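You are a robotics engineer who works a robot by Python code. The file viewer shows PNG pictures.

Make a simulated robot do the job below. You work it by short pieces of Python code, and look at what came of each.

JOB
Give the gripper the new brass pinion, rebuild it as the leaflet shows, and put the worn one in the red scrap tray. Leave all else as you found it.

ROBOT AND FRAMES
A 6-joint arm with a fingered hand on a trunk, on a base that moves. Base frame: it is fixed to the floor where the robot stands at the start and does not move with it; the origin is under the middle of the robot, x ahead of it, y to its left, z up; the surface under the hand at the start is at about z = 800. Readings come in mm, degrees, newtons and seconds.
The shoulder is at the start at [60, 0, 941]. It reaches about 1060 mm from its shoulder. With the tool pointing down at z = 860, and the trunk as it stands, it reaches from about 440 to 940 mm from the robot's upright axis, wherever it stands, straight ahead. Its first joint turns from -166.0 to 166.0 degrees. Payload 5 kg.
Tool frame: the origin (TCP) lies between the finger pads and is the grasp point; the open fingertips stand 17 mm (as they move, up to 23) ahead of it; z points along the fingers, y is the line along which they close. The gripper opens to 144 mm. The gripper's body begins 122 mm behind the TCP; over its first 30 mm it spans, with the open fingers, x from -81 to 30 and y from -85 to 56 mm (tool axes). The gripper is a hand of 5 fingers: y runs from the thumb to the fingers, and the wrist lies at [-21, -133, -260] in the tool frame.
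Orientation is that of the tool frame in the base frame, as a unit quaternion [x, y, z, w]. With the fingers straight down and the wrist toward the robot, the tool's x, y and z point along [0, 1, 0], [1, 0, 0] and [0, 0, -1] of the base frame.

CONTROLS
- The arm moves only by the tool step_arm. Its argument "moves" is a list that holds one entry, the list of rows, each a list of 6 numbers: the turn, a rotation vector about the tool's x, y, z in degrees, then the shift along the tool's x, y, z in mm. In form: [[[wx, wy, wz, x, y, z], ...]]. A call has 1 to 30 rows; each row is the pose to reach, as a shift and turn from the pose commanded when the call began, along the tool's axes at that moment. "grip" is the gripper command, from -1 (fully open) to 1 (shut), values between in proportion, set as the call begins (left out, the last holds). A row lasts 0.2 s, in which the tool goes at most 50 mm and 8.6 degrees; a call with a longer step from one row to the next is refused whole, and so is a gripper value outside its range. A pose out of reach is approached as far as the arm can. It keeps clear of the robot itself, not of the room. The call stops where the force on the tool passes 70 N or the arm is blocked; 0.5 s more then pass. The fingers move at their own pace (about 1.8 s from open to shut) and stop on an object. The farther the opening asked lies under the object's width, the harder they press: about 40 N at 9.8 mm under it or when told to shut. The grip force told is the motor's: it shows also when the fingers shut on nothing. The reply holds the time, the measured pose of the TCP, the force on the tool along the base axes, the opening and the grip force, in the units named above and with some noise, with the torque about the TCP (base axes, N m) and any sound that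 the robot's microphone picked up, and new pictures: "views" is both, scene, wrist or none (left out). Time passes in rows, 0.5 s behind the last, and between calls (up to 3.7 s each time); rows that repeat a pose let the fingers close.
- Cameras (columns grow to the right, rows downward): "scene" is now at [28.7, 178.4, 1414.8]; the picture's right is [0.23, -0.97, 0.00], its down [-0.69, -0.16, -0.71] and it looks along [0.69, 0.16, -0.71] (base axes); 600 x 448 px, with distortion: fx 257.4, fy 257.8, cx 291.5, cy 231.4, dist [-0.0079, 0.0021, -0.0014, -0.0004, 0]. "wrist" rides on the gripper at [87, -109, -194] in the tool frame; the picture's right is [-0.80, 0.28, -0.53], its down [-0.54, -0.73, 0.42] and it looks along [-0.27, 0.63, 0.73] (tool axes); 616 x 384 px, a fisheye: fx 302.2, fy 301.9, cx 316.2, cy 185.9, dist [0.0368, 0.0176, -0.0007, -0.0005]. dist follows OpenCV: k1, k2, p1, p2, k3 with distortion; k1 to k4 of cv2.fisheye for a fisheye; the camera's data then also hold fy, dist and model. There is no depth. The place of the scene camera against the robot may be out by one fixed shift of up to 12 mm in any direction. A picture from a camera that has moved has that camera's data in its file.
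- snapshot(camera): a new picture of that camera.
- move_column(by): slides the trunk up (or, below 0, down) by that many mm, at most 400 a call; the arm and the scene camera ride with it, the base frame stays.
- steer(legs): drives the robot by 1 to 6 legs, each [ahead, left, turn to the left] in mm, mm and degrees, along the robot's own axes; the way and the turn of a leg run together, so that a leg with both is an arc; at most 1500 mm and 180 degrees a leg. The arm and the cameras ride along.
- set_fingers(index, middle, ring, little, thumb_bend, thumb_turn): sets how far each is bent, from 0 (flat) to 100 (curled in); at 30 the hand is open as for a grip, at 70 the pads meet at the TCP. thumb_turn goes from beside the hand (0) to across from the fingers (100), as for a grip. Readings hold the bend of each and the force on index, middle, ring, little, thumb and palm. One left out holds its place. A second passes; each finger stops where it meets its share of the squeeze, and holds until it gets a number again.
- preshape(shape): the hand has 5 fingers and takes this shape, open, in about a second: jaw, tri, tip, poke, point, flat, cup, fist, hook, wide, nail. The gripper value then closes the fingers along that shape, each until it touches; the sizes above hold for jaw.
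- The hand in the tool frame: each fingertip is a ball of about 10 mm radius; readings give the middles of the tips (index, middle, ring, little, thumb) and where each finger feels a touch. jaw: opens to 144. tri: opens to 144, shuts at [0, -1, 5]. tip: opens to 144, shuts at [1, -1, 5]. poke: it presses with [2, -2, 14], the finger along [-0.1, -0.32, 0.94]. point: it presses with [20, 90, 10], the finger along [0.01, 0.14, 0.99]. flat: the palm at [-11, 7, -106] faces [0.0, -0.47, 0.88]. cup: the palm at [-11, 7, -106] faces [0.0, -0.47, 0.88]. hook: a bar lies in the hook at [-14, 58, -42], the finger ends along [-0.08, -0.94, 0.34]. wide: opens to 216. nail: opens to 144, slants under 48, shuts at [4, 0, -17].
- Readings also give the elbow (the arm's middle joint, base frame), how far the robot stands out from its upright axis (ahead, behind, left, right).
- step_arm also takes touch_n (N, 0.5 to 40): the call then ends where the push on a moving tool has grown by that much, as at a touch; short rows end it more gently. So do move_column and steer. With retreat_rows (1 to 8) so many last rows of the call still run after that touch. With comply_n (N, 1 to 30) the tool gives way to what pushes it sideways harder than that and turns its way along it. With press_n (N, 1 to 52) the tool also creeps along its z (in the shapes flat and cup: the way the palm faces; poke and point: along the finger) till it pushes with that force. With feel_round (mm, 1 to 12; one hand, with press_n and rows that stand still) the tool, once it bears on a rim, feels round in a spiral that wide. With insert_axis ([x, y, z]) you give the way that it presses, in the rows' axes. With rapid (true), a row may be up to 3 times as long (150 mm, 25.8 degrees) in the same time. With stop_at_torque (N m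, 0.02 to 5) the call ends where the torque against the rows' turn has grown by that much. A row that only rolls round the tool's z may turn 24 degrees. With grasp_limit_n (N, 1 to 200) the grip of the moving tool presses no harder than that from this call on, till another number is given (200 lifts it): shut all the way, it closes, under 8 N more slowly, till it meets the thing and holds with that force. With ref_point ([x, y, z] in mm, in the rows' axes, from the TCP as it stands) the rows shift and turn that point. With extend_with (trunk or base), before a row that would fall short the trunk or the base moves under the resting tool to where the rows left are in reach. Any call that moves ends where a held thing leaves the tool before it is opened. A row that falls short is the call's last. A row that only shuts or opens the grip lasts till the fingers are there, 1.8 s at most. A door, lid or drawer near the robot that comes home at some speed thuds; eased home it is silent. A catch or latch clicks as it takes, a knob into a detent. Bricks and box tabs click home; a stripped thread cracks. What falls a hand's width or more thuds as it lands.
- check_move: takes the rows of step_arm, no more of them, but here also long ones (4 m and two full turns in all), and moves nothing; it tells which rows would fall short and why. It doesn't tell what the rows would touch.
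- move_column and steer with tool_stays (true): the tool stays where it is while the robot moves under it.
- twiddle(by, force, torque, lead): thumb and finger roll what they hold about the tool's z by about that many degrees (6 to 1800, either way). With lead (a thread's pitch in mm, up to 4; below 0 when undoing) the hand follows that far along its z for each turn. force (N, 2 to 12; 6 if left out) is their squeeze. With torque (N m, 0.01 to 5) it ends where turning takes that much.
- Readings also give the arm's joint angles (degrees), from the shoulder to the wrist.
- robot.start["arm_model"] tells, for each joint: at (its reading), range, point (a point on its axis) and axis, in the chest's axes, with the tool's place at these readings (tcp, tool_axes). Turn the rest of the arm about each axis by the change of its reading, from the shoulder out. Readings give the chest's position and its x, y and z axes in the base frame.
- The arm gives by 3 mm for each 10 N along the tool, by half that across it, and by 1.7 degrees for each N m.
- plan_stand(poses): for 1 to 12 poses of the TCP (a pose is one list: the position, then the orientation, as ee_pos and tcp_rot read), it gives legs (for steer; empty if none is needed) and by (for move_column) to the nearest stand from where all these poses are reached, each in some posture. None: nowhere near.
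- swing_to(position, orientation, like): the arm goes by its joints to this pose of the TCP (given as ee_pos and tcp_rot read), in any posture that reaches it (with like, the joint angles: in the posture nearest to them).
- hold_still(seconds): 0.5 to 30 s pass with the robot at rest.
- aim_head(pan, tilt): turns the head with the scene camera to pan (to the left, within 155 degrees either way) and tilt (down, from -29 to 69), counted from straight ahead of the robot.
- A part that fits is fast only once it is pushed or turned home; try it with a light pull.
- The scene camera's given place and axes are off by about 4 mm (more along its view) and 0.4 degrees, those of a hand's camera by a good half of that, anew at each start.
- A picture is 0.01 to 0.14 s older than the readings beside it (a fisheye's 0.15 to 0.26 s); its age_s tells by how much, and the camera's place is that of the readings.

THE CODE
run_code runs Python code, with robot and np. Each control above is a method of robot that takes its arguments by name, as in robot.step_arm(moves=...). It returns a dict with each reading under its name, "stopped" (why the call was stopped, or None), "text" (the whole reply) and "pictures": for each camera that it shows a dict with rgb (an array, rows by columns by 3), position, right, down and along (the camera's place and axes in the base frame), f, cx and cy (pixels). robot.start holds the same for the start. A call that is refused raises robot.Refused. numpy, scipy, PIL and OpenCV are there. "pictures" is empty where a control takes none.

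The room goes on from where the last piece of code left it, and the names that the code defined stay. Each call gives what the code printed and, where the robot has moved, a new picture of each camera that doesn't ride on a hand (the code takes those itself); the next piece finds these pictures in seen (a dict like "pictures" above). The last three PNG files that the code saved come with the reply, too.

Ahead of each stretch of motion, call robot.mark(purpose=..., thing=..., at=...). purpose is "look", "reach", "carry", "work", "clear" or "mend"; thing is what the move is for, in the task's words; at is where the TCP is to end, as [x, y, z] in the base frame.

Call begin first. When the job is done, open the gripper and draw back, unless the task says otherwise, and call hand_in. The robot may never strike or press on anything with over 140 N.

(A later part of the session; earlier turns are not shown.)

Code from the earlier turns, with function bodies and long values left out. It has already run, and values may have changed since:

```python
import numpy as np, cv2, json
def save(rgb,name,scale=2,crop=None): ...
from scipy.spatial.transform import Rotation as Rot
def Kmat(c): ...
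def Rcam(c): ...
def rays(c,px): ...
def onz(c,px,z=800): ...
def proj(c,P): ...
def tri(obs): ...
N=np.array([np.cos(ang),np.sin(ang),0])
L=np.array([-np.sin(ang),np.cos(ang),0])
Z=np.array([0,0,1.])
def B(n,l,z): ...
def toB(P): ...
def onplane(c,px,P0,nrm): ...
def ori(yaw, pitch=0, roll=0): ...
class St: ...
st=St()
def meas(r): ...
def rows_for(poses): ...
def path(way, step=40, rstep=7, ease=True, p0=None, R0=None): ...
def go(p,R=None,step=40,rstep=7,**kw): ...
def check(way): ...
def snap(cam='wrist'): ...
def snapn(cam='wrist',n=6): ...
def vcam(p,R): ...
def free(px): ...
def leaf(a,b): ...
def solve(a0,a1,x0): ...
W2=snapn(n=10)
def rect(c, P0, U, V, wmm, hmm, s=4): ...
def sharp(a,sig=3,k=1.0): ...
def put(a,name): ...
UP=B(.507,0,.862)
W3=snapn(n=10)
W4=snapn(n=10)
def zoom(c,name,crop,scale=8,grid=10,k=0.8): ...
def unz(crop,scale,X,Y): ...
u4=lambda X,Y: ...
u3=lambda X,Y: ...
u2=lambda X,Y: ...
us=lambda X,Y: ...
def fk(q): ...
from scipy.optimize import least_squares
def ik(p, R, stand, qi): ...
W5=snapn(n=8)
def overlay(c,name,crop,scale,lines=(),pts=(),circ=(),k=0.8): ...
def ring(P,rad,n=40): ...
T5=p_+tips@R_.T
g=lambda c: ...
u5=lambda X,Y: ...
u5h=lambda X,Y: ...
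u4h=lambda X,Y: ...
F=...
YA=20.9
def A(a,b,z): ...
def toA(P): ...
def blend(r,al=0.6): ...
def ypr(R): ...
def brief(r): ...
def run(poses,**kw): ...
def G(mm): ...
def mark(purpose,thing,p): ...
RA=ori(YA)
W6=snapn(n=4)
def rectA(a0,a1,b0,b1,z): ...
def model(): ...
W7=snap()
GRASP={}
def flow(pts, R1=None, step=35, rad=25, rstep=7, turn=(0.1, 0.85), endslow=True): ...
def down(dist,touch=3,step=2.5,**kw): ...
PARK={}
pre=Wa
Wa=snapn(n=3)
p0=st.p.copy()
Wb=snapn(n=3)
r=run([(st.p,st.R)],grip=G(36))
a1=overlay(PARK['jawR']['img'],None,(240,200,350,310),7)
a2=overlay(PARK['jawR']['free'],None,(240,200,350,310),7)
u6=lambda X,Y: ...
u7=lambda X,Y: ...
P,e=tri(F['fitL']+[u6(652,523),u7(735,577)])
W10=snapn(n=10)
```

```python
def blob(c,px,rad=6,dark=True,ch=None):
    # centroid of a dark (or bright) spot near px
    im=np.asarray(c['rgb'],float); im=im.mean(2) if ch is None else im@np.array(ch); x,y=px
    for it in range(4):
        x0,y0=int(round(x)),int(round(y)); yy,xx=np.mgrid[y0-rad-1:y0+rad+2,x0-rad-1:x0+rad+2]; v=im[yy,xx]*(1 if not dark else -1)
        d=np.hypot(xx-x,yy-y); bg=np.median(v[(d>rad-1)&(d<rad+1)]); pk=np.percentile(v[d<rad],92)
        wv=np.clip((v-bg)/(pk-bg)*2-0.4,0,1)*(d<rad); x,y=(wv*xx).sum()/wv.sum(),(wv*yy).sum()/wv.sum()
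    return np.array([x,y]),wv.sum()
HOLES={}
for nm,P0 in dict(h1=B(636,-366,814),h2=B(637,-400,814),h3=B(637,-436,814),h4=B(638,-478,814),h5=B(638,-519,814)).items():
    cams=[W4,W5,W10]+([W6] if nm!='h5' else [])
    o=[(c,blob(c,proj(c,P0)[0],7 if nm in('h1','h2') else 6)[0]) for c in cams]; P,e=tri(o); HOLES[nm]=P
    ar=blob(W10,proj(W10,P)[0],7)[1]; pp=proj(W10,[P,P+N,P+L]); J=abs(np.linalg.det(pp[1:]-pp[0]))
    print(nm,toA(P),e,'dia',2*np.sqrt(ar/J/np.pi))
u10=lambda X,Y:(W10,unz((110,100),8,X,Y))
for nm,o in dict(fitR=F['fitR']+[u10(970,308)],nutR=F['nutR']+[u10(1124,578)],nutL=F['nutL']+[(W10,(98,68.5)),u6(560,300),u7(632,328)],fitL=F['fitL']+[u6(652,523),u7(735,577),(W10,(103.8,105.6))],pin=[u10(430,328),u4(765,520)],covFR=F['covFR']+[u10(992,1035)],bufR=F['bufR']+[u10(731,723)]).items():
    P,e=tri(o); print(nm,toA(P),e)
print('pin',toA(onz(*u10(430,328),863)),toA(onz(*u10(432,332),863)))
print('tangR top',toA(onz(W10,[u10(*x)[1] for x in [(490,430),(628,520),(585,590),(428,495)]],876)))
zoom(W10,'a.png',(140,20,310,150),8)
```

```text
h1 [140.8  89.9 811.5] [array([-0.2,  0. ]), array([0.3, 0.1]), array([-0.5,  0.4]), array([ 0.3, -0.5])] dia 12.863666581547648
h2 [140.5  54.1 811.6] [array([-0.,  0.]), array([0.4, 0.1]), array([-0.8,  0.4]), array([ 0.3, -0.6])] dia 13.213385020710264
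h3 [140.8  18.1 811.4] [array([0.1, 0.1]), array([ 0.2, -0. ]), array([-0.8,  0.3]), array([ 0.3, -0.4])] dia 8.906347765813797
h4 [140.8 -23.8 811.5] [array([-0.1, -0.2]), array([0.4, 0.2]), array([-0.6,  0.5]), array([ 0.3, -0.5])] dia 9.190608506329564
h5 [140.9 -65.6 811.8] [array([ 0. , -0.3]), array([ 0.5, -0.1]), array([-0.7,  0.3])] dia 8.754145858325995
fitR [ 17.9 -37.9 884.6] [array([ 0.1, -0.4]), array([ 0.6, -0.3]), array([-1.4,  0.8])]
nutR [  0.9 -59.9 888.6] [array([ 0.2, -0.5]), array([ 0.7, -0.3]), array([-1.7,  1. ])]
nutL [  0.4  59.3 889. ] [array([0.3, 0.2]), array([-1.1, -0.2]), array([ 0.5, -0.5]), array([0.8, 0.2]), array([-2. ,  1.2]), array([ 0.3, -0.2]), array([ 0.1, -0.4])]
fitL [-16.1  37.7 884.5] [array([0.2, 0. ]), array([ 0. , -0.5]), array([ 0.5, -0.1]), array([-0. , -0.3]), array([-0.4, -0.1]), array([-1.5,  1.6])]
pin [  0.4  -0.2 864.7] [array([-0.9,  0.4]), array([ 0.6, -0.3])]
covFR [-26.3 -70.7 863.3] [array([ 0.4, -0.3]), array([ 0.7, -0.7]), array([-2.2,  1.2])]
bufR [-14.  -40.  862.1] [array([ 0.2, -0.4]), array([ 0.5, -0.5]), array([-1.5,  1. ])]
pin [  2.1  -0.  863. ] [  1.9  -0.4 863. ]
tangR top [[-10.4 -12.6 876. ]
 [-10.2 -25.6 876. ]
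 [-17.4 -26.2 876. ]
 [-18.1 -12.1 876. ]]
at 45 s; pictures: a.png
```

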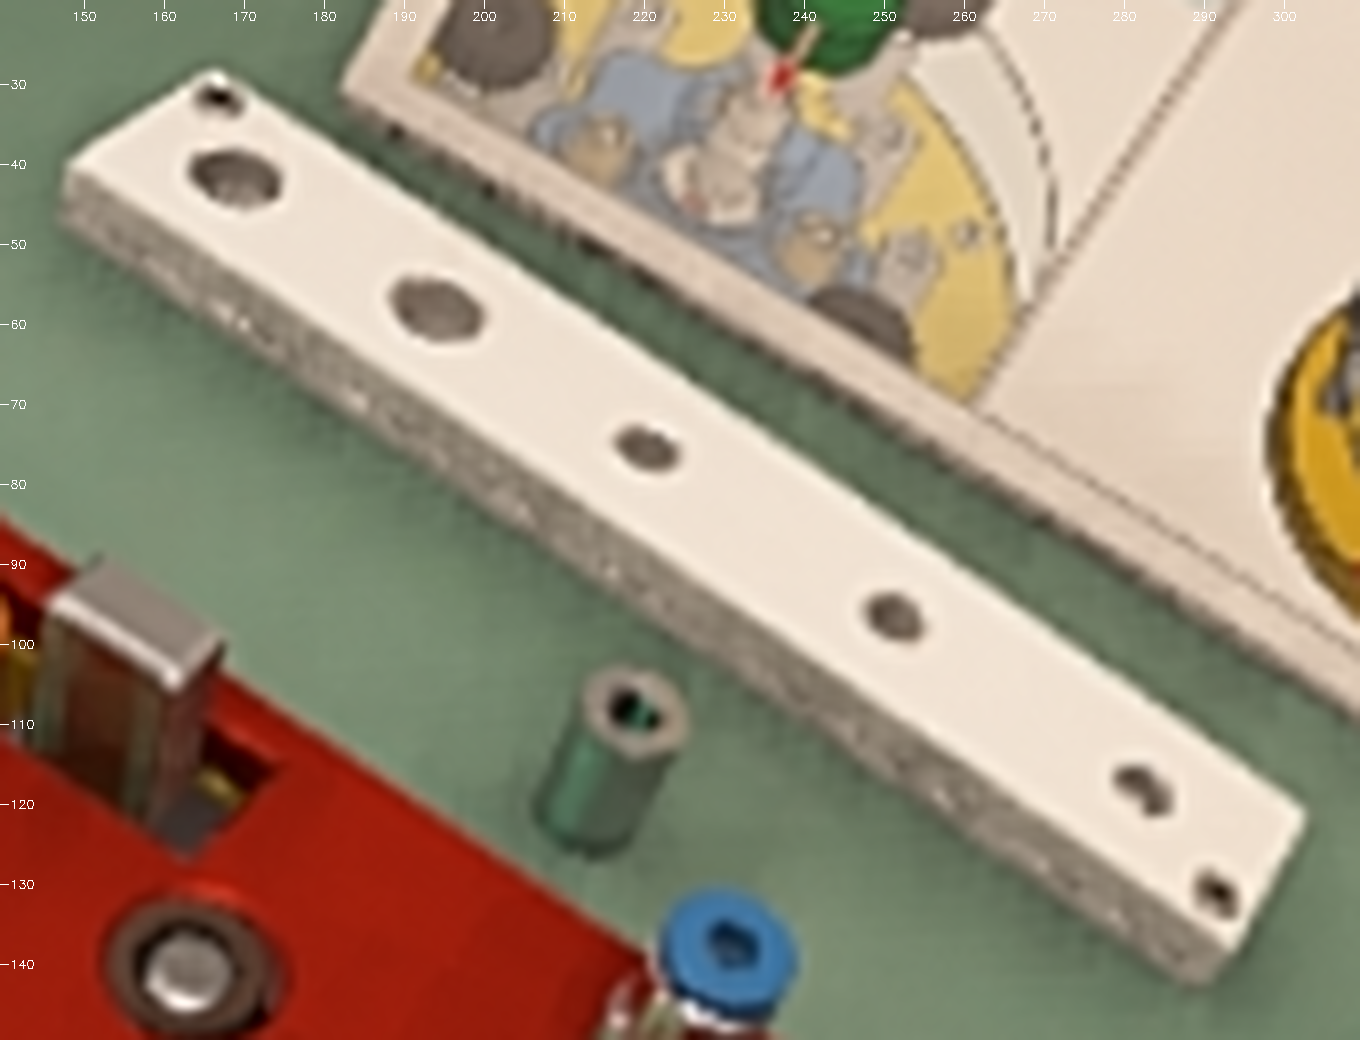

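```python
FF={k:list(v) for k,v in F.items() if not k.startswith('h')}
FF['fitR']+=[u10(970,308)]; FF['nutR']+=[u10(1124,578)]; FF['nutL']+=[(W10,blob(W10,(98,68.5),7)[0]),u6(560,300),u7(632,328)]
FF['fitL']+=[u6(652,523),u7(735,577),(W10,blob(W10,(103.8,105.6),5)[0])]; FF['covFR']+=[u10(992,1035)]; FF['bufR']+=[u10(731,723)]
FF['bush']+=[u10(874,70),u6(1021,167),u7(1097,206)]
FF['scrFL']+=[u6(137,591),u7(137,661),(W10,(49.5,152.3))]; FF['scrFR']+=[u6(1126,1089),u7(1214,1205),(W10,(220,266.2))]; FF['scrBL']+=[u6(381,158),u7(405,188)]
FF['jawL']+=[u6(1047,429),u7(1194,466)]; FF['covBL']+=[u6(518,127),u7(573,145)]; FF['covFL']+=[u6(320,500),u7(352,558)]
for nm,P0 in HOLES.items():
    cams=[W4,W5,W10]+([W6] if nm!='h5' else [])
    FF[nm]=[(c,blob(c,proj(c,P0)[0],7 if nm in('h1','h2') else 6)[0]) for c in cams]
FF['hs2']=F['hs2']+[(W10,unz((140,20),8,1216,892)),(W6,unz((215,135),9,1124,864))]
FF['lfBR']=[(W3,(227,328)),(W4,(98.5,126)),(W5,(78,185.5)),(W6,(151.5,173.5)),(W10,(54,44.5))]
def shifted(c,dr,dt):
    c=dict(c); M=Rcam(c); c['position']=np.array(c['position'])+M@dt; M=M@Rot.from_rotvec(np.radians(dr)).as_matrix(); c['right'],c['down'],c['along']=M[:,0],M[:,1],M[:,2]; return c
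def bundle(FF,extra=None):
    views=[]
    for o in FF.values():
        for c,_ in o:
            if not any(c is v for v in views): views.append(c)
    names=list(FF); P0=np.array([tri(FF[k])[0] for k in names]); nv=len(views)
    ob=[[(i,px) for i,k in enumerate(names) for c,px in FF[k] if c is v] for v in views]
    def res(x):
        out=[x[:3]/0.25,x[3:6]/2.2]; P=P0+x[6+6*nv:].reshape(-1,3)
        for j,v in enumerate(views):
            d=x[6+6*j:12+6*j]; c=shifted(v,x[:3]+d[:3],x[3:6]+d[3:]); out+=[d[:3]/0.1,d[3:]/0.5]
            out.append(((proj(c,P[[i for i,_ in ob[j]]])-np.array([px for _,px in ob[j]]))/0.35).ravel())
        if extra: out.append(extra(x[:3],x[3:6]))
        return np.concatenate(out)
    s=least_squares(res,np.zeros(6+6*nv+3*len(names)),loss='soft_l1',f_scale=2)
    cov=np.linalg.inv(s.jac.T@s.jac)
    with np.printoptions(precision=2):
        print('mount',s.x[:6],'+-',np.sqrt(np.diag(cov))[:6],'rms',np.sqrt(np.mean(s.fun**2)))
        for j in range(nv): print(s.x[6+6*j:12+6*j])
    return s.x[:6],dict(zip(names,P0+s.x[6+6*nv:].reshape(-1,3)))
mount,PTS=bundle(FF)
for k,P in PTS.items(): print(k,toA(P))
print('index tip',proj(shifted(W5,mount[:3],mount[3:]),T5[[0,4]]))
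```

```text
mount [ 0.32  0.14 -0.02 -1.03  0.98 -0.05] +- [0.18 0.14 0.15 1.57 1.51 1.48] rms 0.5459487679393297
[ 0.02 -0.   -0.13  0.09  0.02  0.27]
[ 0.02 -0.13  0.07 -0.36 -0.11  0.13]
[-0.01  0.01 -0.01  0.09  0.04  0.02]
[-0.04  0.04 -0.06  0.24 -0.1  -0.17]
[ 0.03  0.01  0.03 -0.35  0.31 -0.47]
[ 0.04  0.09  0.03  0.    0.1  -0.07]
[-0.03 -0.01  0.05  0.22 -0.2   0.26]
nutL [  0.8  59.8 888.8]
nutR [  1.3 -59.7 888.6]
fitL [-15.9  38.  885. ]
fitR [ 18.2 -37.6 884.8]
jawL [  0.8  12.1 924.4]
jawR [  0.7 -11.9 924. ]
covBL [ 27.9  71.  865.5]
covFL [-26.5  70.6 863.6]
covFR [-25.8 -70.6 863.6]
covBR [ 29.  -70.  864.9]
scrFL [-35.8  81.8 812.2]
scrFR [-35.4 -81.5 812.7]
scrBL [ 38.4  81.9 812.7]
jawLBL [ 26.   29.9 879.8]
bush [ 90.6  -6.7 823.3]
bufL [ 16.3  40.  863.8]
bufR [-13.9 -39.8 862.6]
h1 [140.4  90.2 813.2]
h2 [140.4  54.5 813.2]
h3 [141.1  18.6 812.8]
h4 [141.2 -23.2 812.9]
h5 [141.4 -65.  812.9]
hs2 [131.8 -80.7 814.2]
lfBR [ 53.7 177.7 805.9]
index tip [[336.3 179.3]
 [278.2 353.8]]
at 45 s; pictures: none, as the robot has not moved
```

```python
H4,H5=PTS['h4'].copy(),PTS['h5'].copy()
C0=A(1.1,0.1,0)
_snap=lambda cam:robot.snapshot(camera=cam)['pictures'][cam]
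def snap(cam='wrist'):
    c=_snap(cam); return shifted(c,mount[:3],mount[3:]) if cam=='wrist' else c
def model(jaws=False):
    m=[rectA(-27,27,-70.5,70.5,864),ring(A(0,0,864),7)]
    for s in (1,-1):
        m+=[ring(A(0,60*s,888.7),14),ring(A(0,60*s,888.7),3.3),ring(A(-17*s,37.8*s,885),5.5),rectA(11.5*s,19*s,12*s,26*s,877)]
        if jaws: m+=[rectA(-7*s,7*s,8*s,16*s,924.3),rectA(-7*s,25*s,8*s,30*s,879.5)]
        m+=[ring(A(37*s,81.8,812.5),3.8),ring(A(37*s,-81.8,812.5),3.8)]
    return m
RF=ori(YA-50)
PIN=np.array([1.0,-1.6,4.7])   # middle of the pinch in the tool frame
def tcp_for(P,R,pin=None): return np.array(P)-R@(PIN if pin is None else pin)
tg=tcp_for(A(17,-37.8,879.5),RF); print(toA(tg))
way=flow([st.p+Z*80,tg+Z*45,tg+Z*22],RF,turn=(0.25,0.95))
check(way+[(tg,RF),(tcp_for(H5+Z*15,RF),RF)])
mark('reach','right fitting',tg)
r=run(way,grip=G(25))
Wa=snapn(n=4); overlay(Wa,'a.png',(190,170,370,340),7,model())
```

```text
[ 17.3 -39.7 884.2]
every row is in reach
fingertips at the last pose, as now bent (base frame): [[805.0, -284.0, 826.0], [770.0, -279.0, 902.0], [755.0, -298.0, 911.0], [746.0, -311.0, 922.0], [755.0, -256.0, 828.0]]
t 48.1 A [ 19.4 -38.6 904.4] ypr [-28.82, 0.14, -0.22] F [0.3, -0.1, 0.6] T [-0.01, -0.02, -0.02] open 24.0 gf 0.1 ff [0.0, 0.1, 0.0, 0.0, 0.1, 0.0] tips [ 0.6 22.5  5.3] [  0.4 -24.9   4.2] stopped None
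at 48 s; pictures: scene, a.png
```

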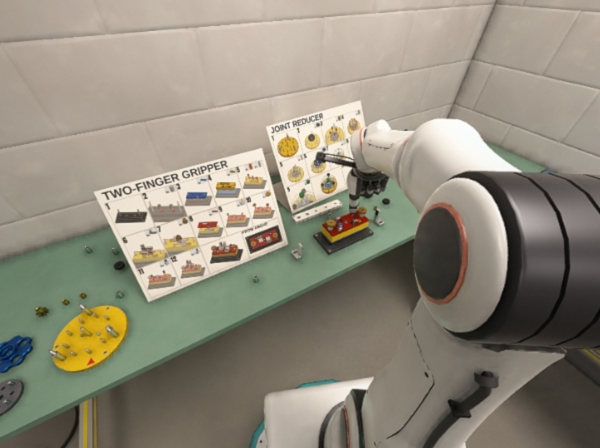

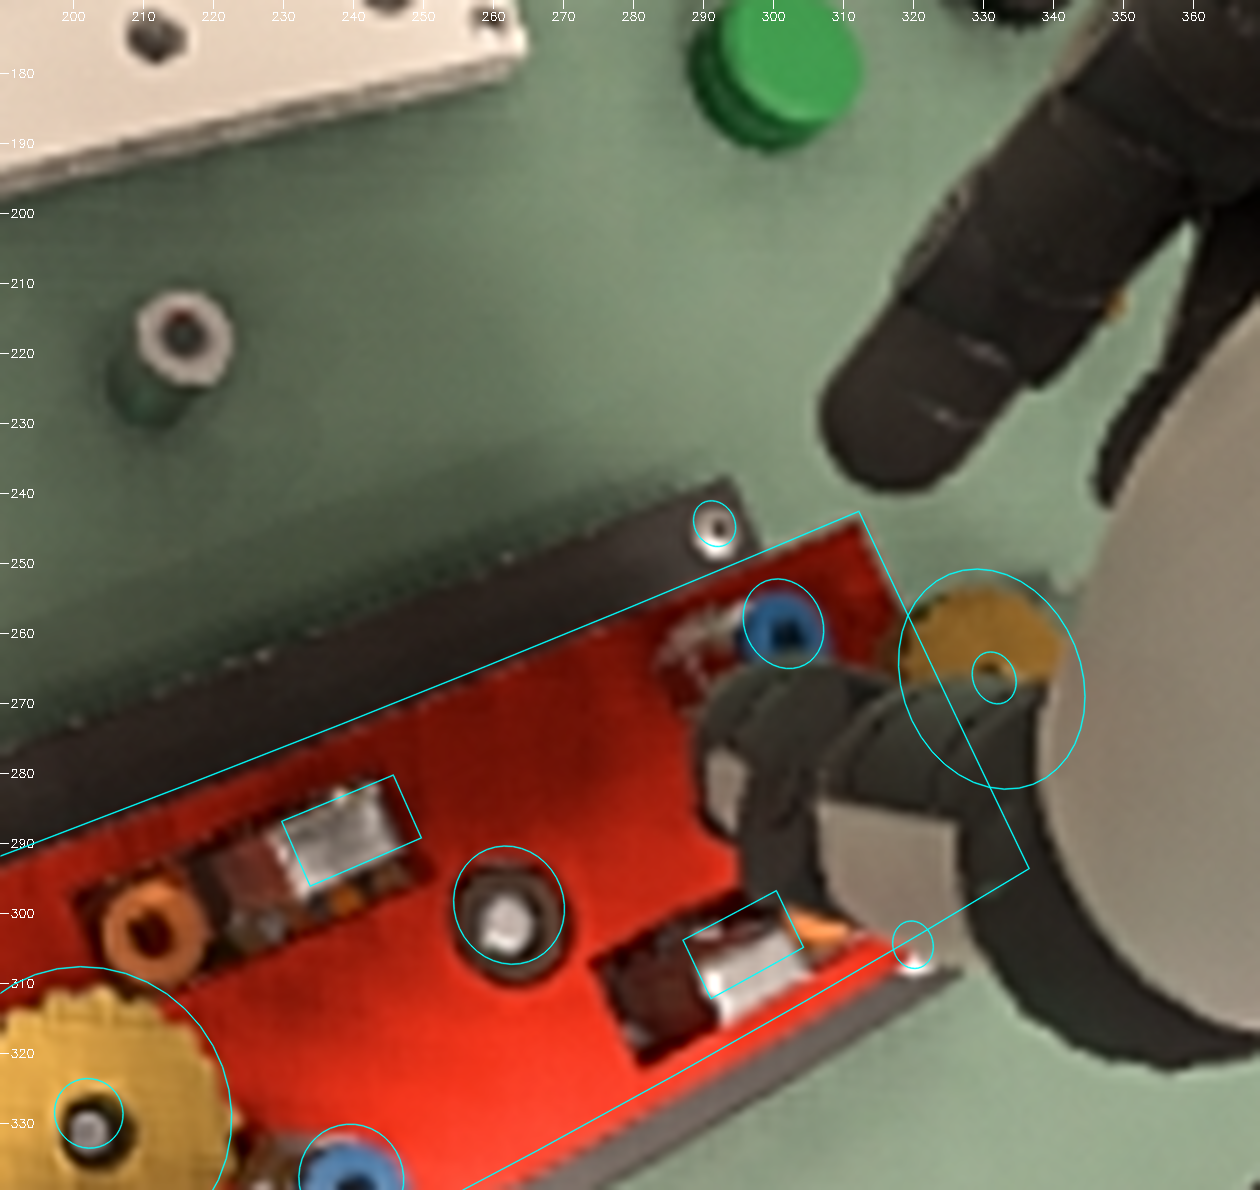

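```python
Wa=snapn(n=8)
W11=shifted(Wa,-mount[:3],-mount[3:])
zoom(W11,'a.png',(60,150,340,384),5)
```

```text
at 48 s; pictures: a.png
```

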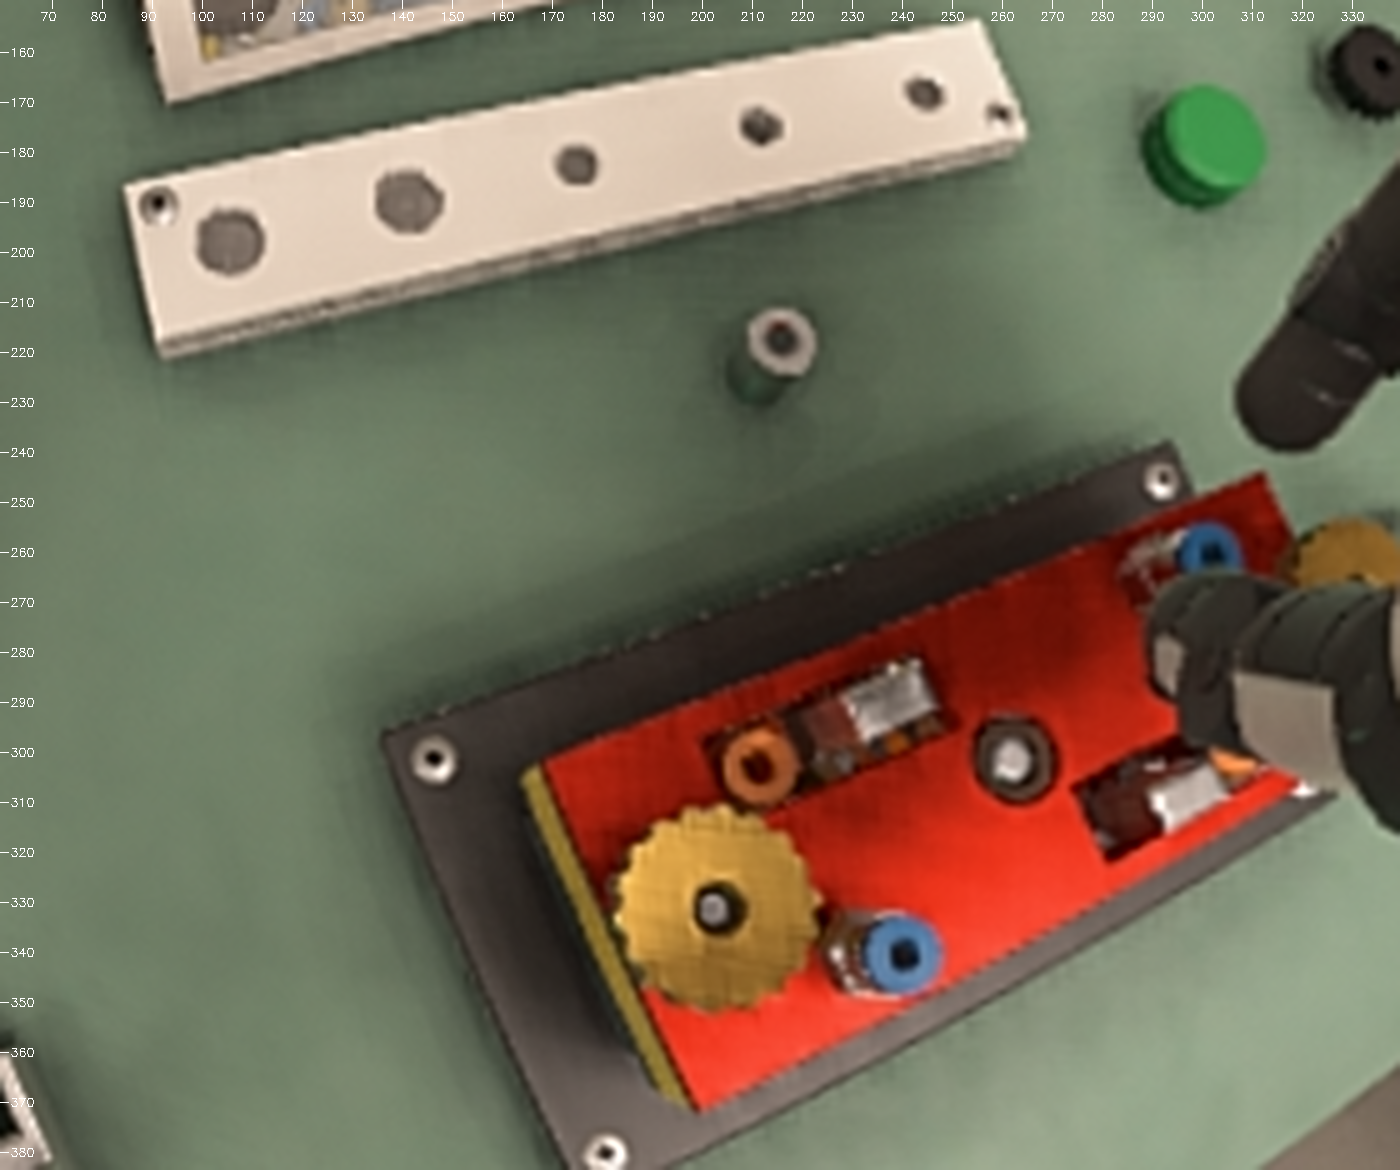

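```python
u11=lambda X,Y:(W11,unz((60,150),5,X,Y))
for nm,xy in dict(h1=(231,242),h2=(409,202),h3=(577,164),h4=(761,127),h5=(924,94)).items():
    FF[nm].append((W11,blob(W11,u11(*xy)[1],9 if nm in('h1','h2') else 6)[0]))
for nm,xy in dict(nutL=(719,908),fitL=(903,954),fitR=(1210,553),bush=(782,341),scrBL=(434,759),scrFL=(605,1155),covBL=(543,764),covFL=(700,1111),covBR=(1264,472),bufL=(760,766),hs2=(1000,113)).items(): FF[nm].append(u11(*xy))
FF['scrBR']=[u11(1161,481),u10(1182,772)]
FF['pin']=[u10(430,330),u4(765,520),u11(1013,760)]
mount,PTS=bundle(FF)
for k,P in PTS.items(): print(k,toA(P))
print('index tip',proj(shifted(W5,mount[:3],mount[3:]),T5[[0,4]]))
```

```text
mount [ 0.25  0.04 -0.01 -1.79  0.28 -0.76] +- [0.15 0.12 0.13 1.28 0.98 1.32] rms 0.537522797138342
[ 0.01 -0.01 -0.13  0.11 -0.02  0.37]
[ 0.02 -0.11  0.07 -0.35 -0.14  0.15]
[-0.04  0.05 -0.03  0.2   0.08 -0.06]
[-0.09  0.06 -0.09  0.22  0.06 -0.18]
[ 0.02 -0.02  0.03 -0.46  0.5  -0.44]
[ 0.03  0.09  0.04 -0.03  0.03 -0.01]
[-0.03 -0.02  0.05  0.16 -0.22  0.27]
[ 0.11 -0.03  0.03  0.01 -0.24 -0.14]
nutL [ -0.8  61.1 888.7]
nutR [ -0.3 -58.4 888.4]
fitL [-17.6  39.3 884.9]
fitR [ 16.8 -36.4 884.3]
jawL [ -0.8  13.3 924.3]
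jawR [ -0.8 -10.6 923.9]
covBL [ 26.4  72.3 865.3]
covFL [-28.3  71.8 863.8]
covFR [-27.5 -69.3 863.4]
covBR [ 27.2 -68.6 864.6]
scrFL [-37.7  83.2 812.4]
scrFR [-37.2 -80.1 812.5]
scrBL [ 36.5  83.3 812.7]
jawLBL [ 24.3  31.3 879.7]
bush [ 88.8  -5.3 823. ]
bufL [ 14.6  41.4 863.7]
bufR [-15.6 -38.5 862.5]
h1 [138.5  91.6 813.1]
h2 [138.6  55.9 813. ]
h3 [138.9  20.  812.8]
h4 [139.  -21.8 812.9]
h5 [139.3 -63.6 812.7]
hs2 [130.  -79.4 813.9]
lfBR [ 51.8 179.1 806.1]
scrBR [ 37.1 -80.9 811.3]
pin [ -0.7   1.8 863.2]
index tip [[337.5 179.7]
 [280.  353.8]]
at 48 s; pictures: none, as the robot has not moved
```

```python
C0=A(-0.5,1.35,0); H4,H5=PTS['h4'].copy(),PTS['h5'].copy()
def snap(cam='wrist'):
    c=_snap(cam)
    if cam!='wrist': return c
    d=shifted(c,mount[:3],mount[3:]); d['raw']=c; return d
def snapn(cam='wrist',n=6):
    cs=[snap(cam) for i in range(n)]; c=dict(cs[-1]); c['rgb']=np.mean([np.asarray(x['rgb'],float) for x in cs],0)
    if 'raw' in c: c['raw']=dict(c['raw'],rgb=c['rgb'])
    return c
def pair(a,b,name='a.png',crop=(250,205,350,305),s=7,la=(),lb=(),**k): put(np.hstack([overlay(a,None,crop,s,la,**k),overlay(b,None,crop,s,lb,**k)]),name)
tg=tcp_for(A(17.2,-37.8,879.5),RF)
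r=go(tg,RF,step=9)
pre=snapn(n=4)
r=run([(st.p,st.R)],grip=1,grasp_limit_n=10)
Wa=snapn(n=4); GRASP['fitR']=dict(pose=meas(r),img=Wa,pre=pre,r=r)
pair(pre,Wa,la=model())
```

```text
t 49.4 A [ 17.1 -38.1 883.9] ypr [-29.23, -0.08, 0.31] F [0.7, -0.3, 0.4] T [-0.01, -0.01, -0.01] open 24.0 gf 0.1 ff [0.1, 0.0, 0.0, 0.0, 0.0, 0.1] tips [ 0.6 22.5  5.3] [  0.4 -24.9   4.2] stopped None
t 50.9 A [ 17.2 -38.1 884.1] ypr [-29.33, -0.14, 0.21] F [0.8, 0.3, -0.4] T [-0.01, -0.01, -0.02] open 6.5 gf 10.1 ff [10.0, 0.0, 0.1, 0.0, 9.9, 0.0] tips [1.9 9.  6.2] [  0.1 -16.9   3.7] stopped None
    ['mean force: [0.14, 0.02, 0.22]', 'touch: [[1.5, 3.2, 6.5], -, -, -, [-1.1, -9.0, 4.6]]']
at 51 s; pictures: scene, a.png
```

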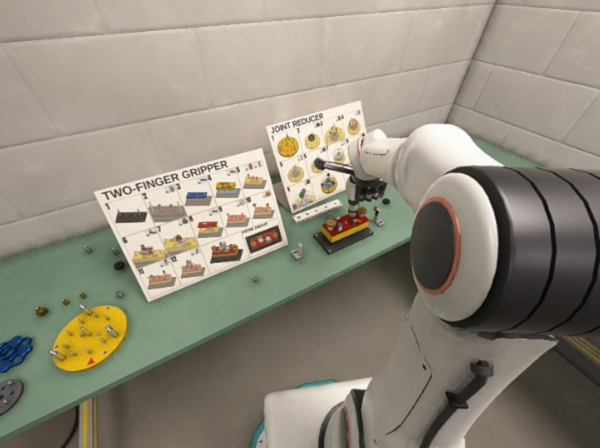

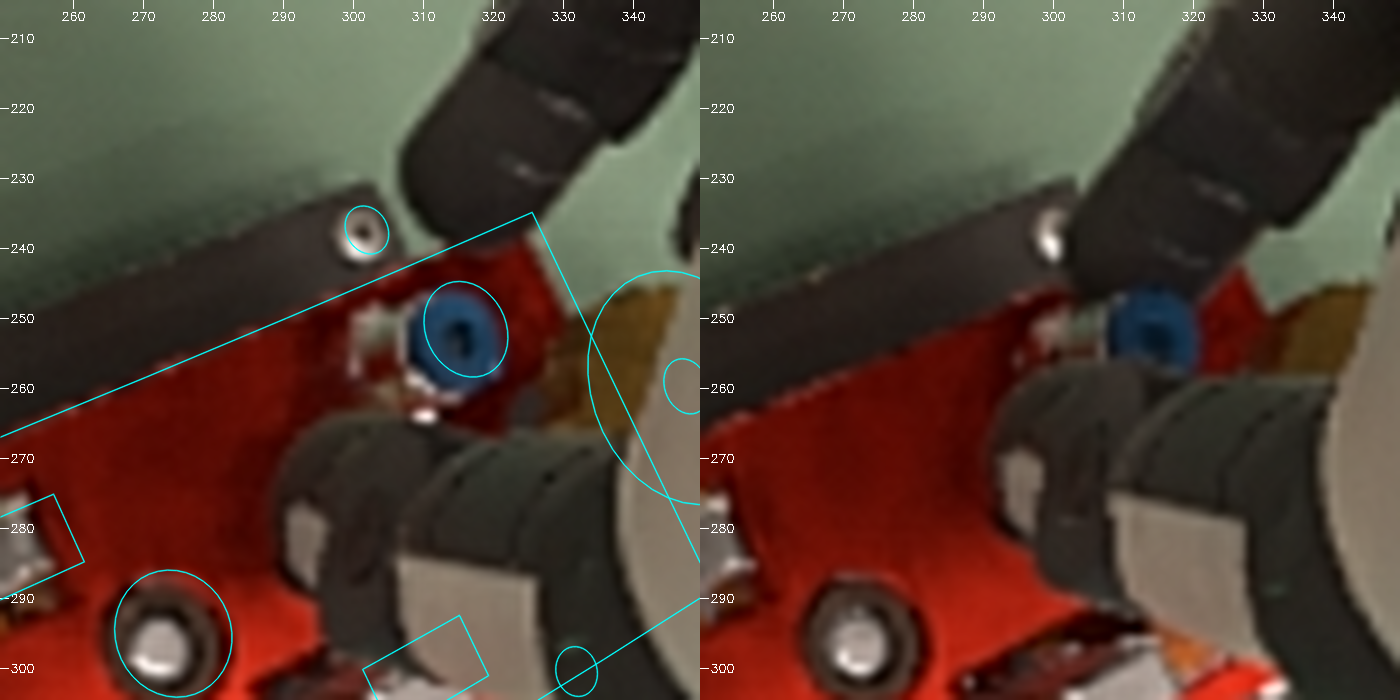

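```python
mark('carry','right fitting',tcp_for(H5+Z*15,RF))
p0=st.p.copy()
r=run([(p0+Z*d,st.R) for d in (1.5,3.5,6,9,13,18,24)],touch_n=12)
Wb=snapn(n=4); pair(Wa,Wb)
```

```text
t 52.8 A [ 16.8 -37.5 908.2] ypr [-29.17, -0.18, 0.37] F [-0.2, 0.3, 0.0] T [-0.01, -0.02, 0.03] open 6.7 gf 10.3 ff [7.0, 0.0, 0.1, 0.0, 7.2, 0.1] tips [2.1 7.2 5.1] [  0.  -13.8   2.4] stopped None
    ['touch: [[0.4, 3.6, 5.0], -, -, -, [-0.2, -8.5, 3.5]]', 'heard: pop']
at 53 s; pictures: scene, a.png
```

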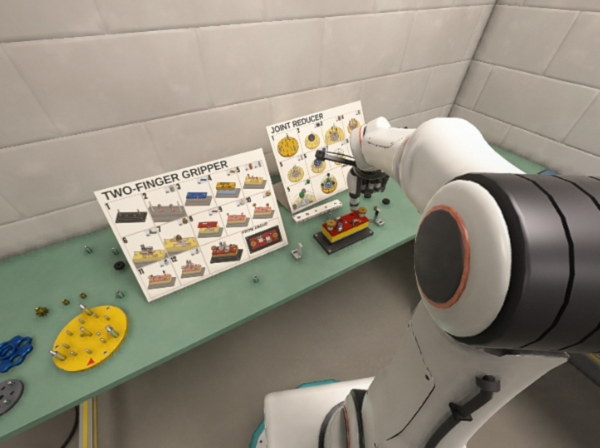

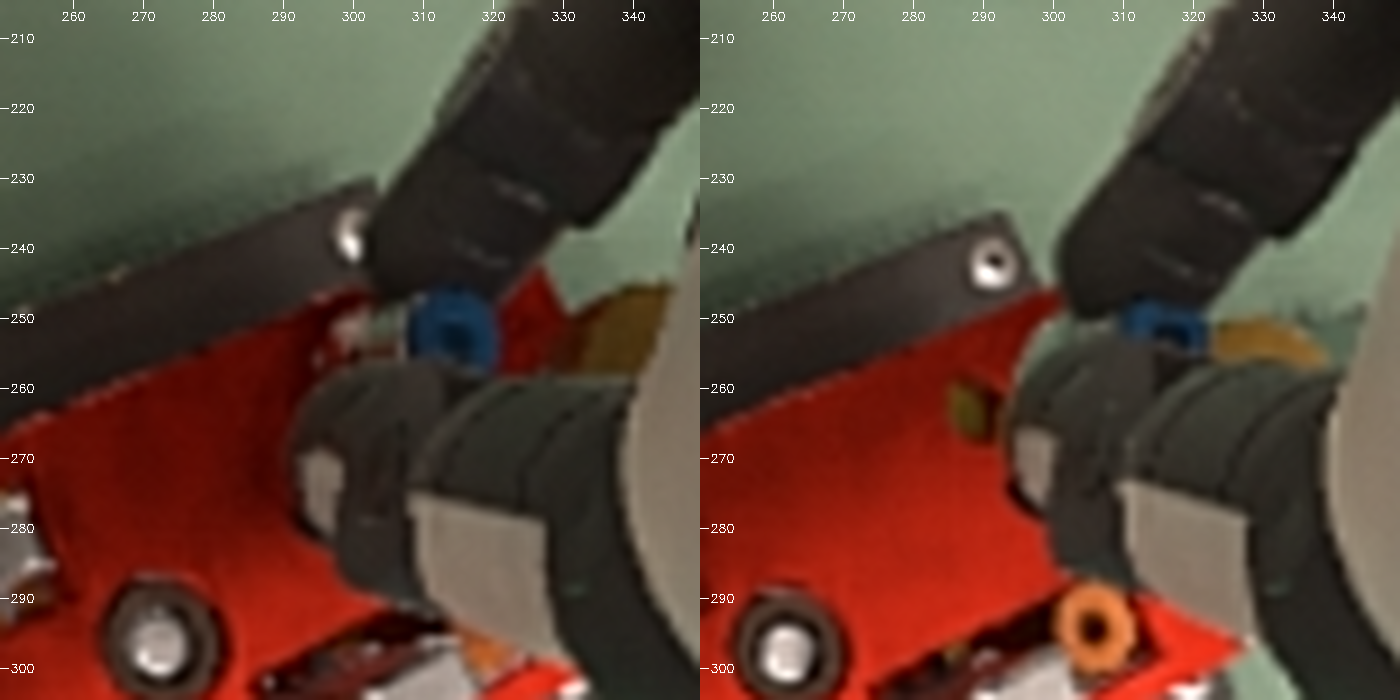

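```python
def tool_of(c):
    # TCP pose that belongs to a (corrected) hand camera
    R=Rcam(c)@CR.T; return np.array(c['position'])-R@CP,R
p_,R_=meas(r); CP=R_.T@(Wb['position']-p_); CR=R_.T@Rcam(Wb)
# mean over several pictures, as the quaternion is rounded
L_=[(GRASP['fitR']['img'],GRASP['fitR']['pose'],0),(Wb,meas(r),0),(GRASP['jawR']['img'],GRASP['jawR']['pose'],1),(GRASP['jawL']['img'],GRASP['jawL']['pose'],1),(PARK['jawL']['img'],PARK['jawL']['pose'],1),(PARK['jawR']['img'],PARK['jawR']['pose'],1)]
cps=[];crs=[]
for c,(p,R),raw in L_:
    if raw: c=shifted(c,mount[:3],mount[3:])
    cps.append(R.T@(c['position']-p)); crs.append(R.T@Rcam(c))
print(np.array(cps)); CP=np.mean(cps,0); CR=Rot.from_matrix(crs).mean().as_matrix(); print(CP)
TC=dict(Wb); TC['position']=CP; TC['right'],TC['down'],TC['along']=CR.T; TC.pop('raw',None)   # the camera in the tool frame
def intool(px,z): return onplane(TC,px,[0,0,z],np.array([0,0,1.]))
def locate(c,feats,verbose=True):
    # feats: (P,px); gives the camera corrected by what it sees
    P=np.array([f[0] for f in feats]); px=np.array([f[1] for f in feats])
    f=lambda x:np.r_[x[:3]/0.12,x[3:]/0.8,((proj(shifted(c,x[:3],x[3:]),P)-px)/0.3).ravel()]
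    s=least_squares(f,np.zeros(6),loss='soft_l1',f_scale=2); d=shifted(c,s.x[:3],s.x[3:])
    if verbose: print('locate',s.x.round(2).tolist(),'res',(proj(d,P)-px).round(1).tolist(),'tcp moves',tool_of(d)[0]-tool_of(c)[0],'tcp A',toA(tool_of(d)[0]))
    return d
def holes_in(c,names=('h1','h2','h3','h4','h5')):
    out=[]
    for nm in names:
        px=proj(c,PTS[nm])[0]; sc=302/np.linalg.norm(PTS[nm]-c['position'])
        if 30<px[0]<600 and 15<px[1]<370: out.append((PTS[nm],blob(c,px,int(round((6.5 if nm in('h1','h2') else 4.4)*sc+2.5)))[0]))
    return out
print(intool((314.3,252.7),-0.5),intool((315.7,252.3),-0.5),intool((315.7,252.3),-2))
fit_t=np.array([0,-2.3,20.0])   # underside of the hexagon in the tool frame
tg=tcp_for(H5,RF,fit_t); print(toA(tg))
r=run(flow([st.p+Z*6,np.r_[tg[:2],900],tg+Z*16],RF))
Wa=snapn(n=5); Wl=locate(Wa,holes_in(Wa,('h1','h2','h3','h4')))
overlay(Wl,'a.png',(200,200,350,310),9,[ring(H5,4),ring(H4,4),ring(tool_of(Wl)[0]+tool_of(Wl)[1]@(fit_t+[0,0,6]),3.5),ring(tool_of(Wl)[0]+tool_of(Wl)[1]@fit_t,7.5)])
```

```text
[[  88.8 -108.5 -191.8]
 [  87.5 -111.4 -193.4]
 [  86.7 -110.4 -192.8]
 [  88.5 -109.4 -192.5]
 [  88.  -109.3 -191.4]
 [  89.  -108.9 -193. ]]
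[  88.1 -109.7 -192.5]
[-0.5 -1.9 -0.5] [-1.6 -1.  -0.5] [-0.8 -1.9 -2. ]
[141.3 -66.7 832.7]
t 54.7 A [138.9 -66.6 849.4] ypr [-29.17, 0.08, -0.31] F [-0.7, 0.4, 0.2] T [0.05, -0.08, 0.0] open 6.7 gf 9.8 ff [7.0, 0.0, 0.0, 0.1, 7.2, 0.0] tips [2.1 7.2 5.1] [  0.  -13.8   2.4] stopped None
    ['touch: [[0.2, 2.6, 5.5], -, -, -, [-0.7, -7.6, 3.2]]']
locate [-0.01, -0.07, -0.0, -0.31, -0.2, -1.93] res [[-0.2, 0.2], [0.0, 0.1], [-0.1, -0.2], [0.2, -0.0]] tcp moves [-0.6  1.6  1.2] tcp A [140.8 -65.5 850.3]
at 55 s; pictures: scene, a.png
```

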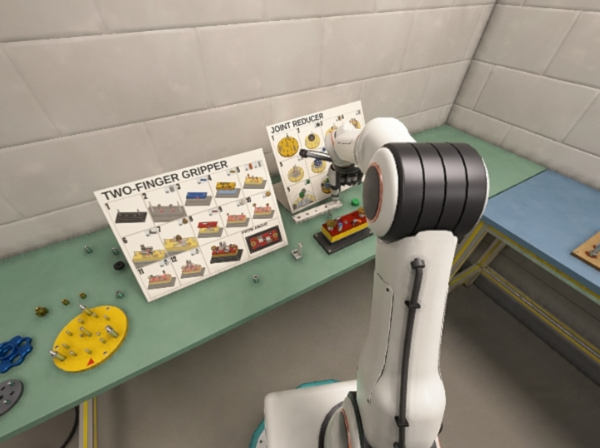

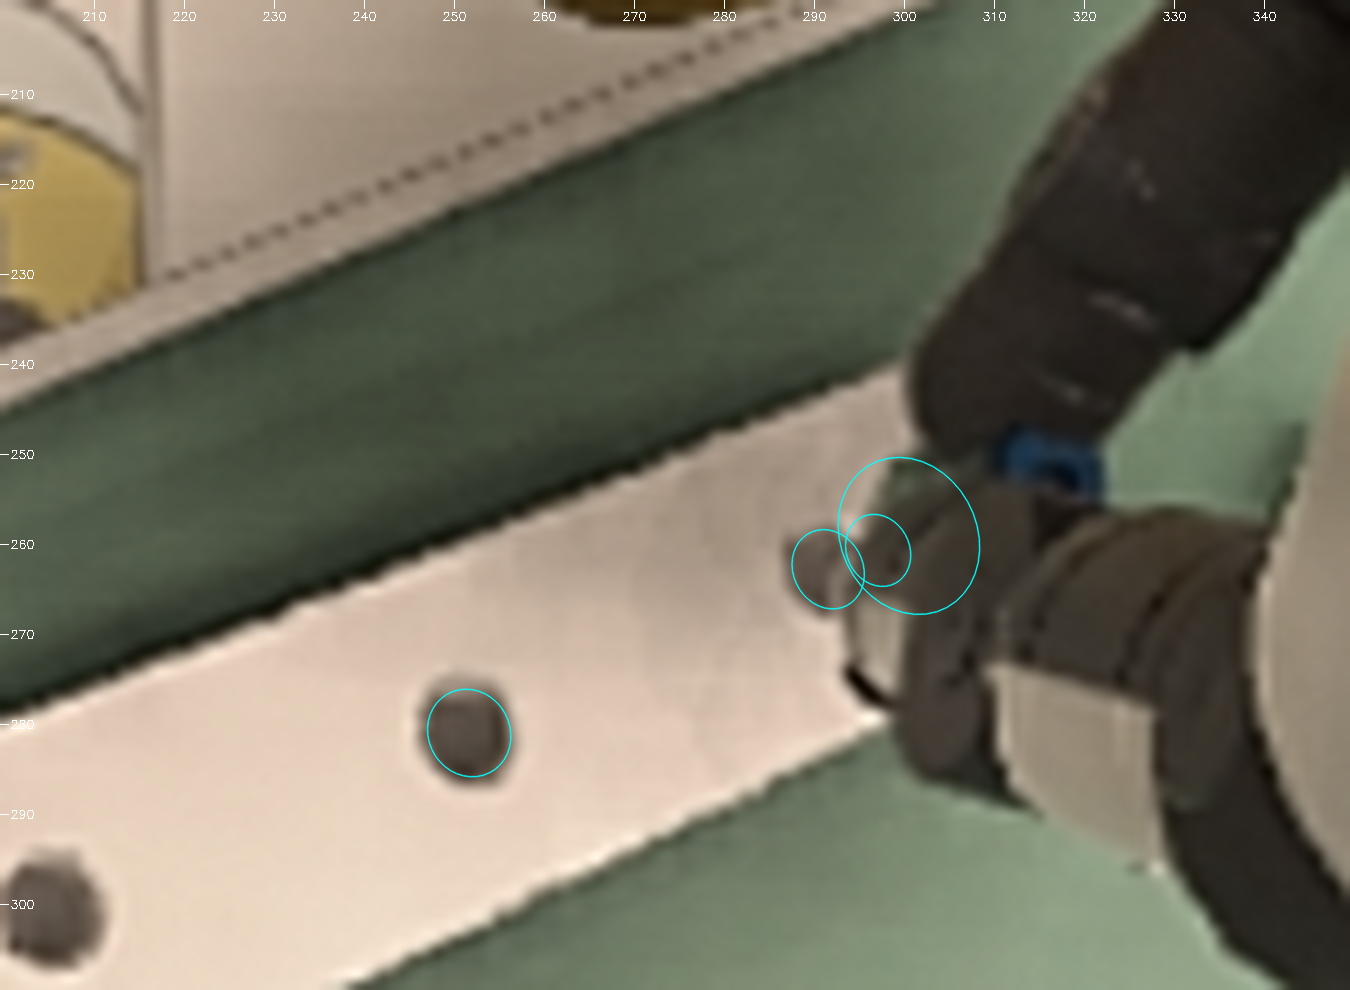

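```python
CP=CP+np.array([0.3,-0.3,-0.5]); TC['position']=CP
def sync(c): st.p,st.R=tool_of(c)
sync(Wl); print(toA(st.p),ypr(st.R))
q=intool((315.7,252.3),-2); print(q)
fit_t=np.array([q[0],q[1],18.8])
tg=tcp_for(H5,RF,fit_t); print(toA(tg))
r=run([(tg+Z*d,RF) for d in (15,12,9.5,7.5,6,4.5,3,1.5,0,-1.5,-3)],touch_n=2.5)
Wa=snapn(n=5); Wl=locate(Wa,holes_in(Wa,('h1','h2','h3','h4')))
overlay(Wl,'a.png',(220,200,350,310),9,[ring(H5,4.5),ring(H4,4.5),ring(H5+Z*20.8,5.5)])
```

```text
[140.8 -65.9 849.8] [-29.2   0.1  -0.1]
[-0.8 -1.9 -2. ]
[141.6 -65.8 831.5]
t 57.5 A [142.  -65.6 830.6] ypr [-29.17, 0.08, -0.31] F [-0.4, -0.3, 1.4] T [0.01, 0.0, 0.01] open 6.2 gf 9.7 ff [6.8, 0.1, 0.1, 0.1, 7.4, 0.0] tips [2.8 7.5 5. ] [  0.  -13.8   2.4] stopped stopped in row 11: the force on the tool changed by as much as was asked; the commanded pose now lies on the row's line, as far along as the tool got
    ['touch: [[1.5, 2.9, 5.7], -, -, -, [-0.6, -7.8, 2.7]]', "stopped in row 11: the force on the tool changed by as much as was asked; the commanded pose now lies on the row's line, as far along as the tool got"]
locate [-0.0, -0.04, 0.06, -0.51, -0.53, -0.76] res [[-0.2, 0.0], [0.1, -0.0], [-0.1, -0.1], [0.1, 0.1]] tcp moves [0.2 1.1 0.4] tcp A [143.2 -65.1 831.8]
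at 57 s; pictures: scene, a.png
```

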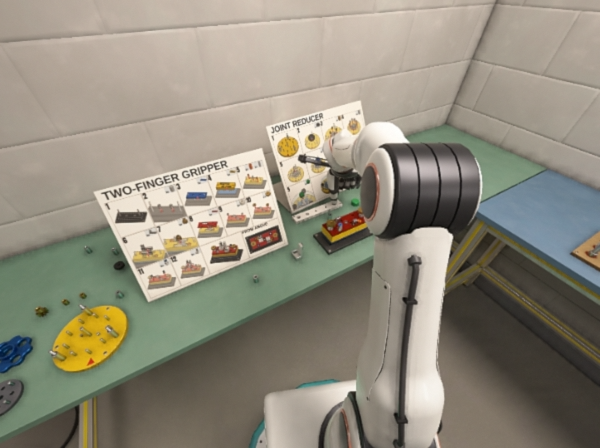

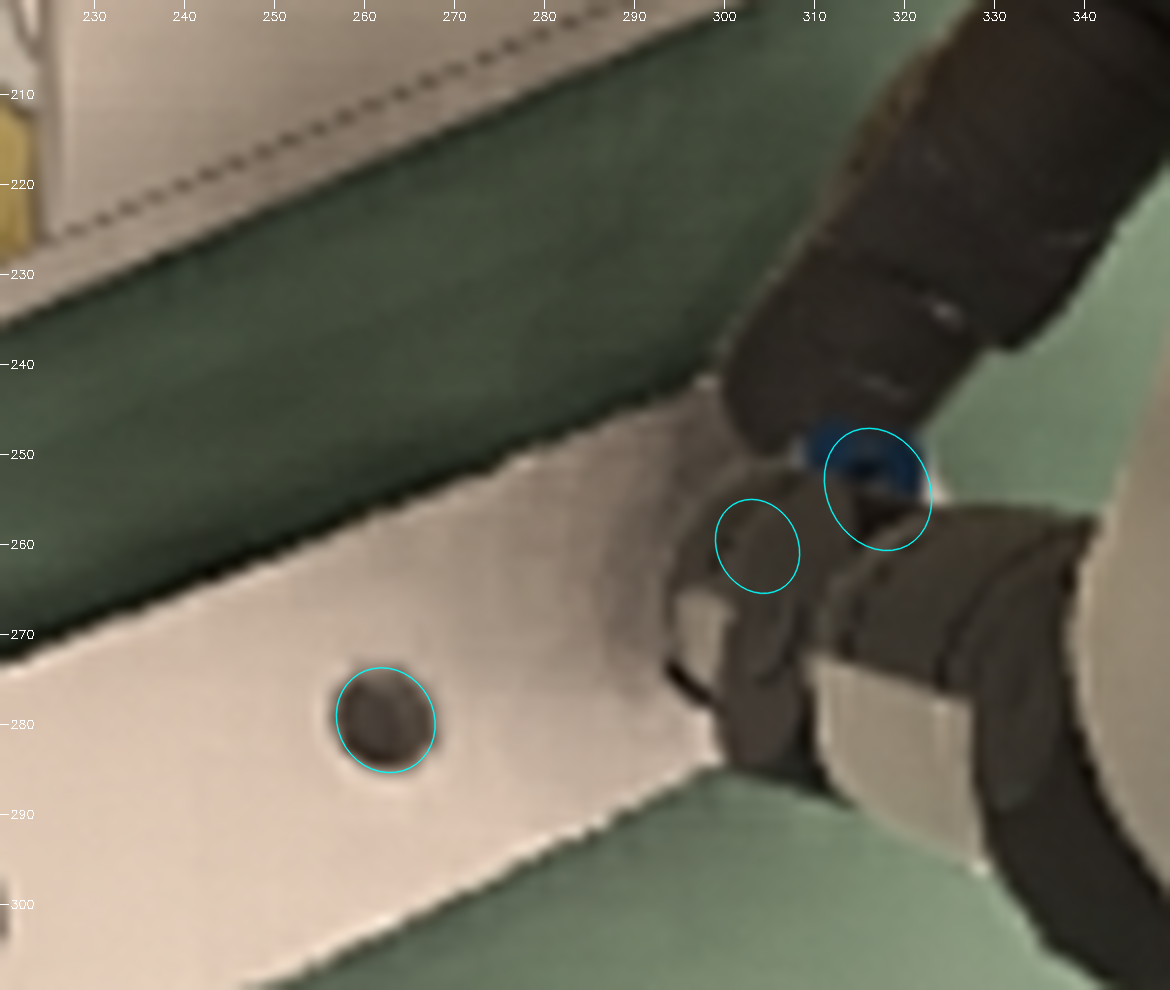

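```python
mark('clear','right fitting',st.p+Z*30)
r=run([(st.p,st.R)],grip=G(25))
Wf=snapn(n=4); Wf=locate(Wf,holes_in(Wf,('h1','h2','h3','h4'))); PARK['fitR']=dict(pose=meas(r),free=Wf)
st.p=0.5*(st.p+tool_of(Wf)[0])
tg=tcp_for(A(-17,37.8,879.5),RF,np.array([0.6,-2.2,4.7]))
mark('reach','left fitting',tg)
r=run(flow([np.r_[st.p[:2],918],np.r_[tg[:2],918],tg+Z*20],RF))
Wa=snapn(n=4)
pair(Wf,Wa,crop=(220,205,350,325),s=6,la=[ring(H5+Z*20.8,5.5)],lb=model())
```

```text
t 59.0 A [142.  -65.5 830.4] ypr [-29.17, 0.08, -0.31] F [-0.2, -1.0, -0.2] T [-0.01, -0.03, 0.0] open 24.0 gf 0.0 ff [0.1, 0.0, 0.0, 0.0, 0.0, 0.1] tips [-0.1 21.9  6.1] [ -0.2 -23.4   4. ] stopped None
    ['mean force: [-0.02, -0.06, 0.47]']
locate [-0.01, -0.06, 0.05, -0.58, -0.35, -0.54] res [[-0.2, 0.2], [0.1, -0.3], [0.1, -0.2], [-0.0, 0.3]] tcp moves [0.2 1.1 0.1] tcp A [143.2 -65.  831.1]
t 61.6 A [-17.2  35.6 905.9] ypr [-28.66, -0.06, -0.1] F [-0.1, 0.4, 0.0] T [-0.01, -0.01, -0.02] open 25.3 gf 0.0 ff [0.1, 0.1, 0.1, 0.0, 0.0, 0.1] tips [-0.1 21.9  6.1] [  0.3 -24.    4.5] stopped None
at 62 s; pictures: scene, a.png
```

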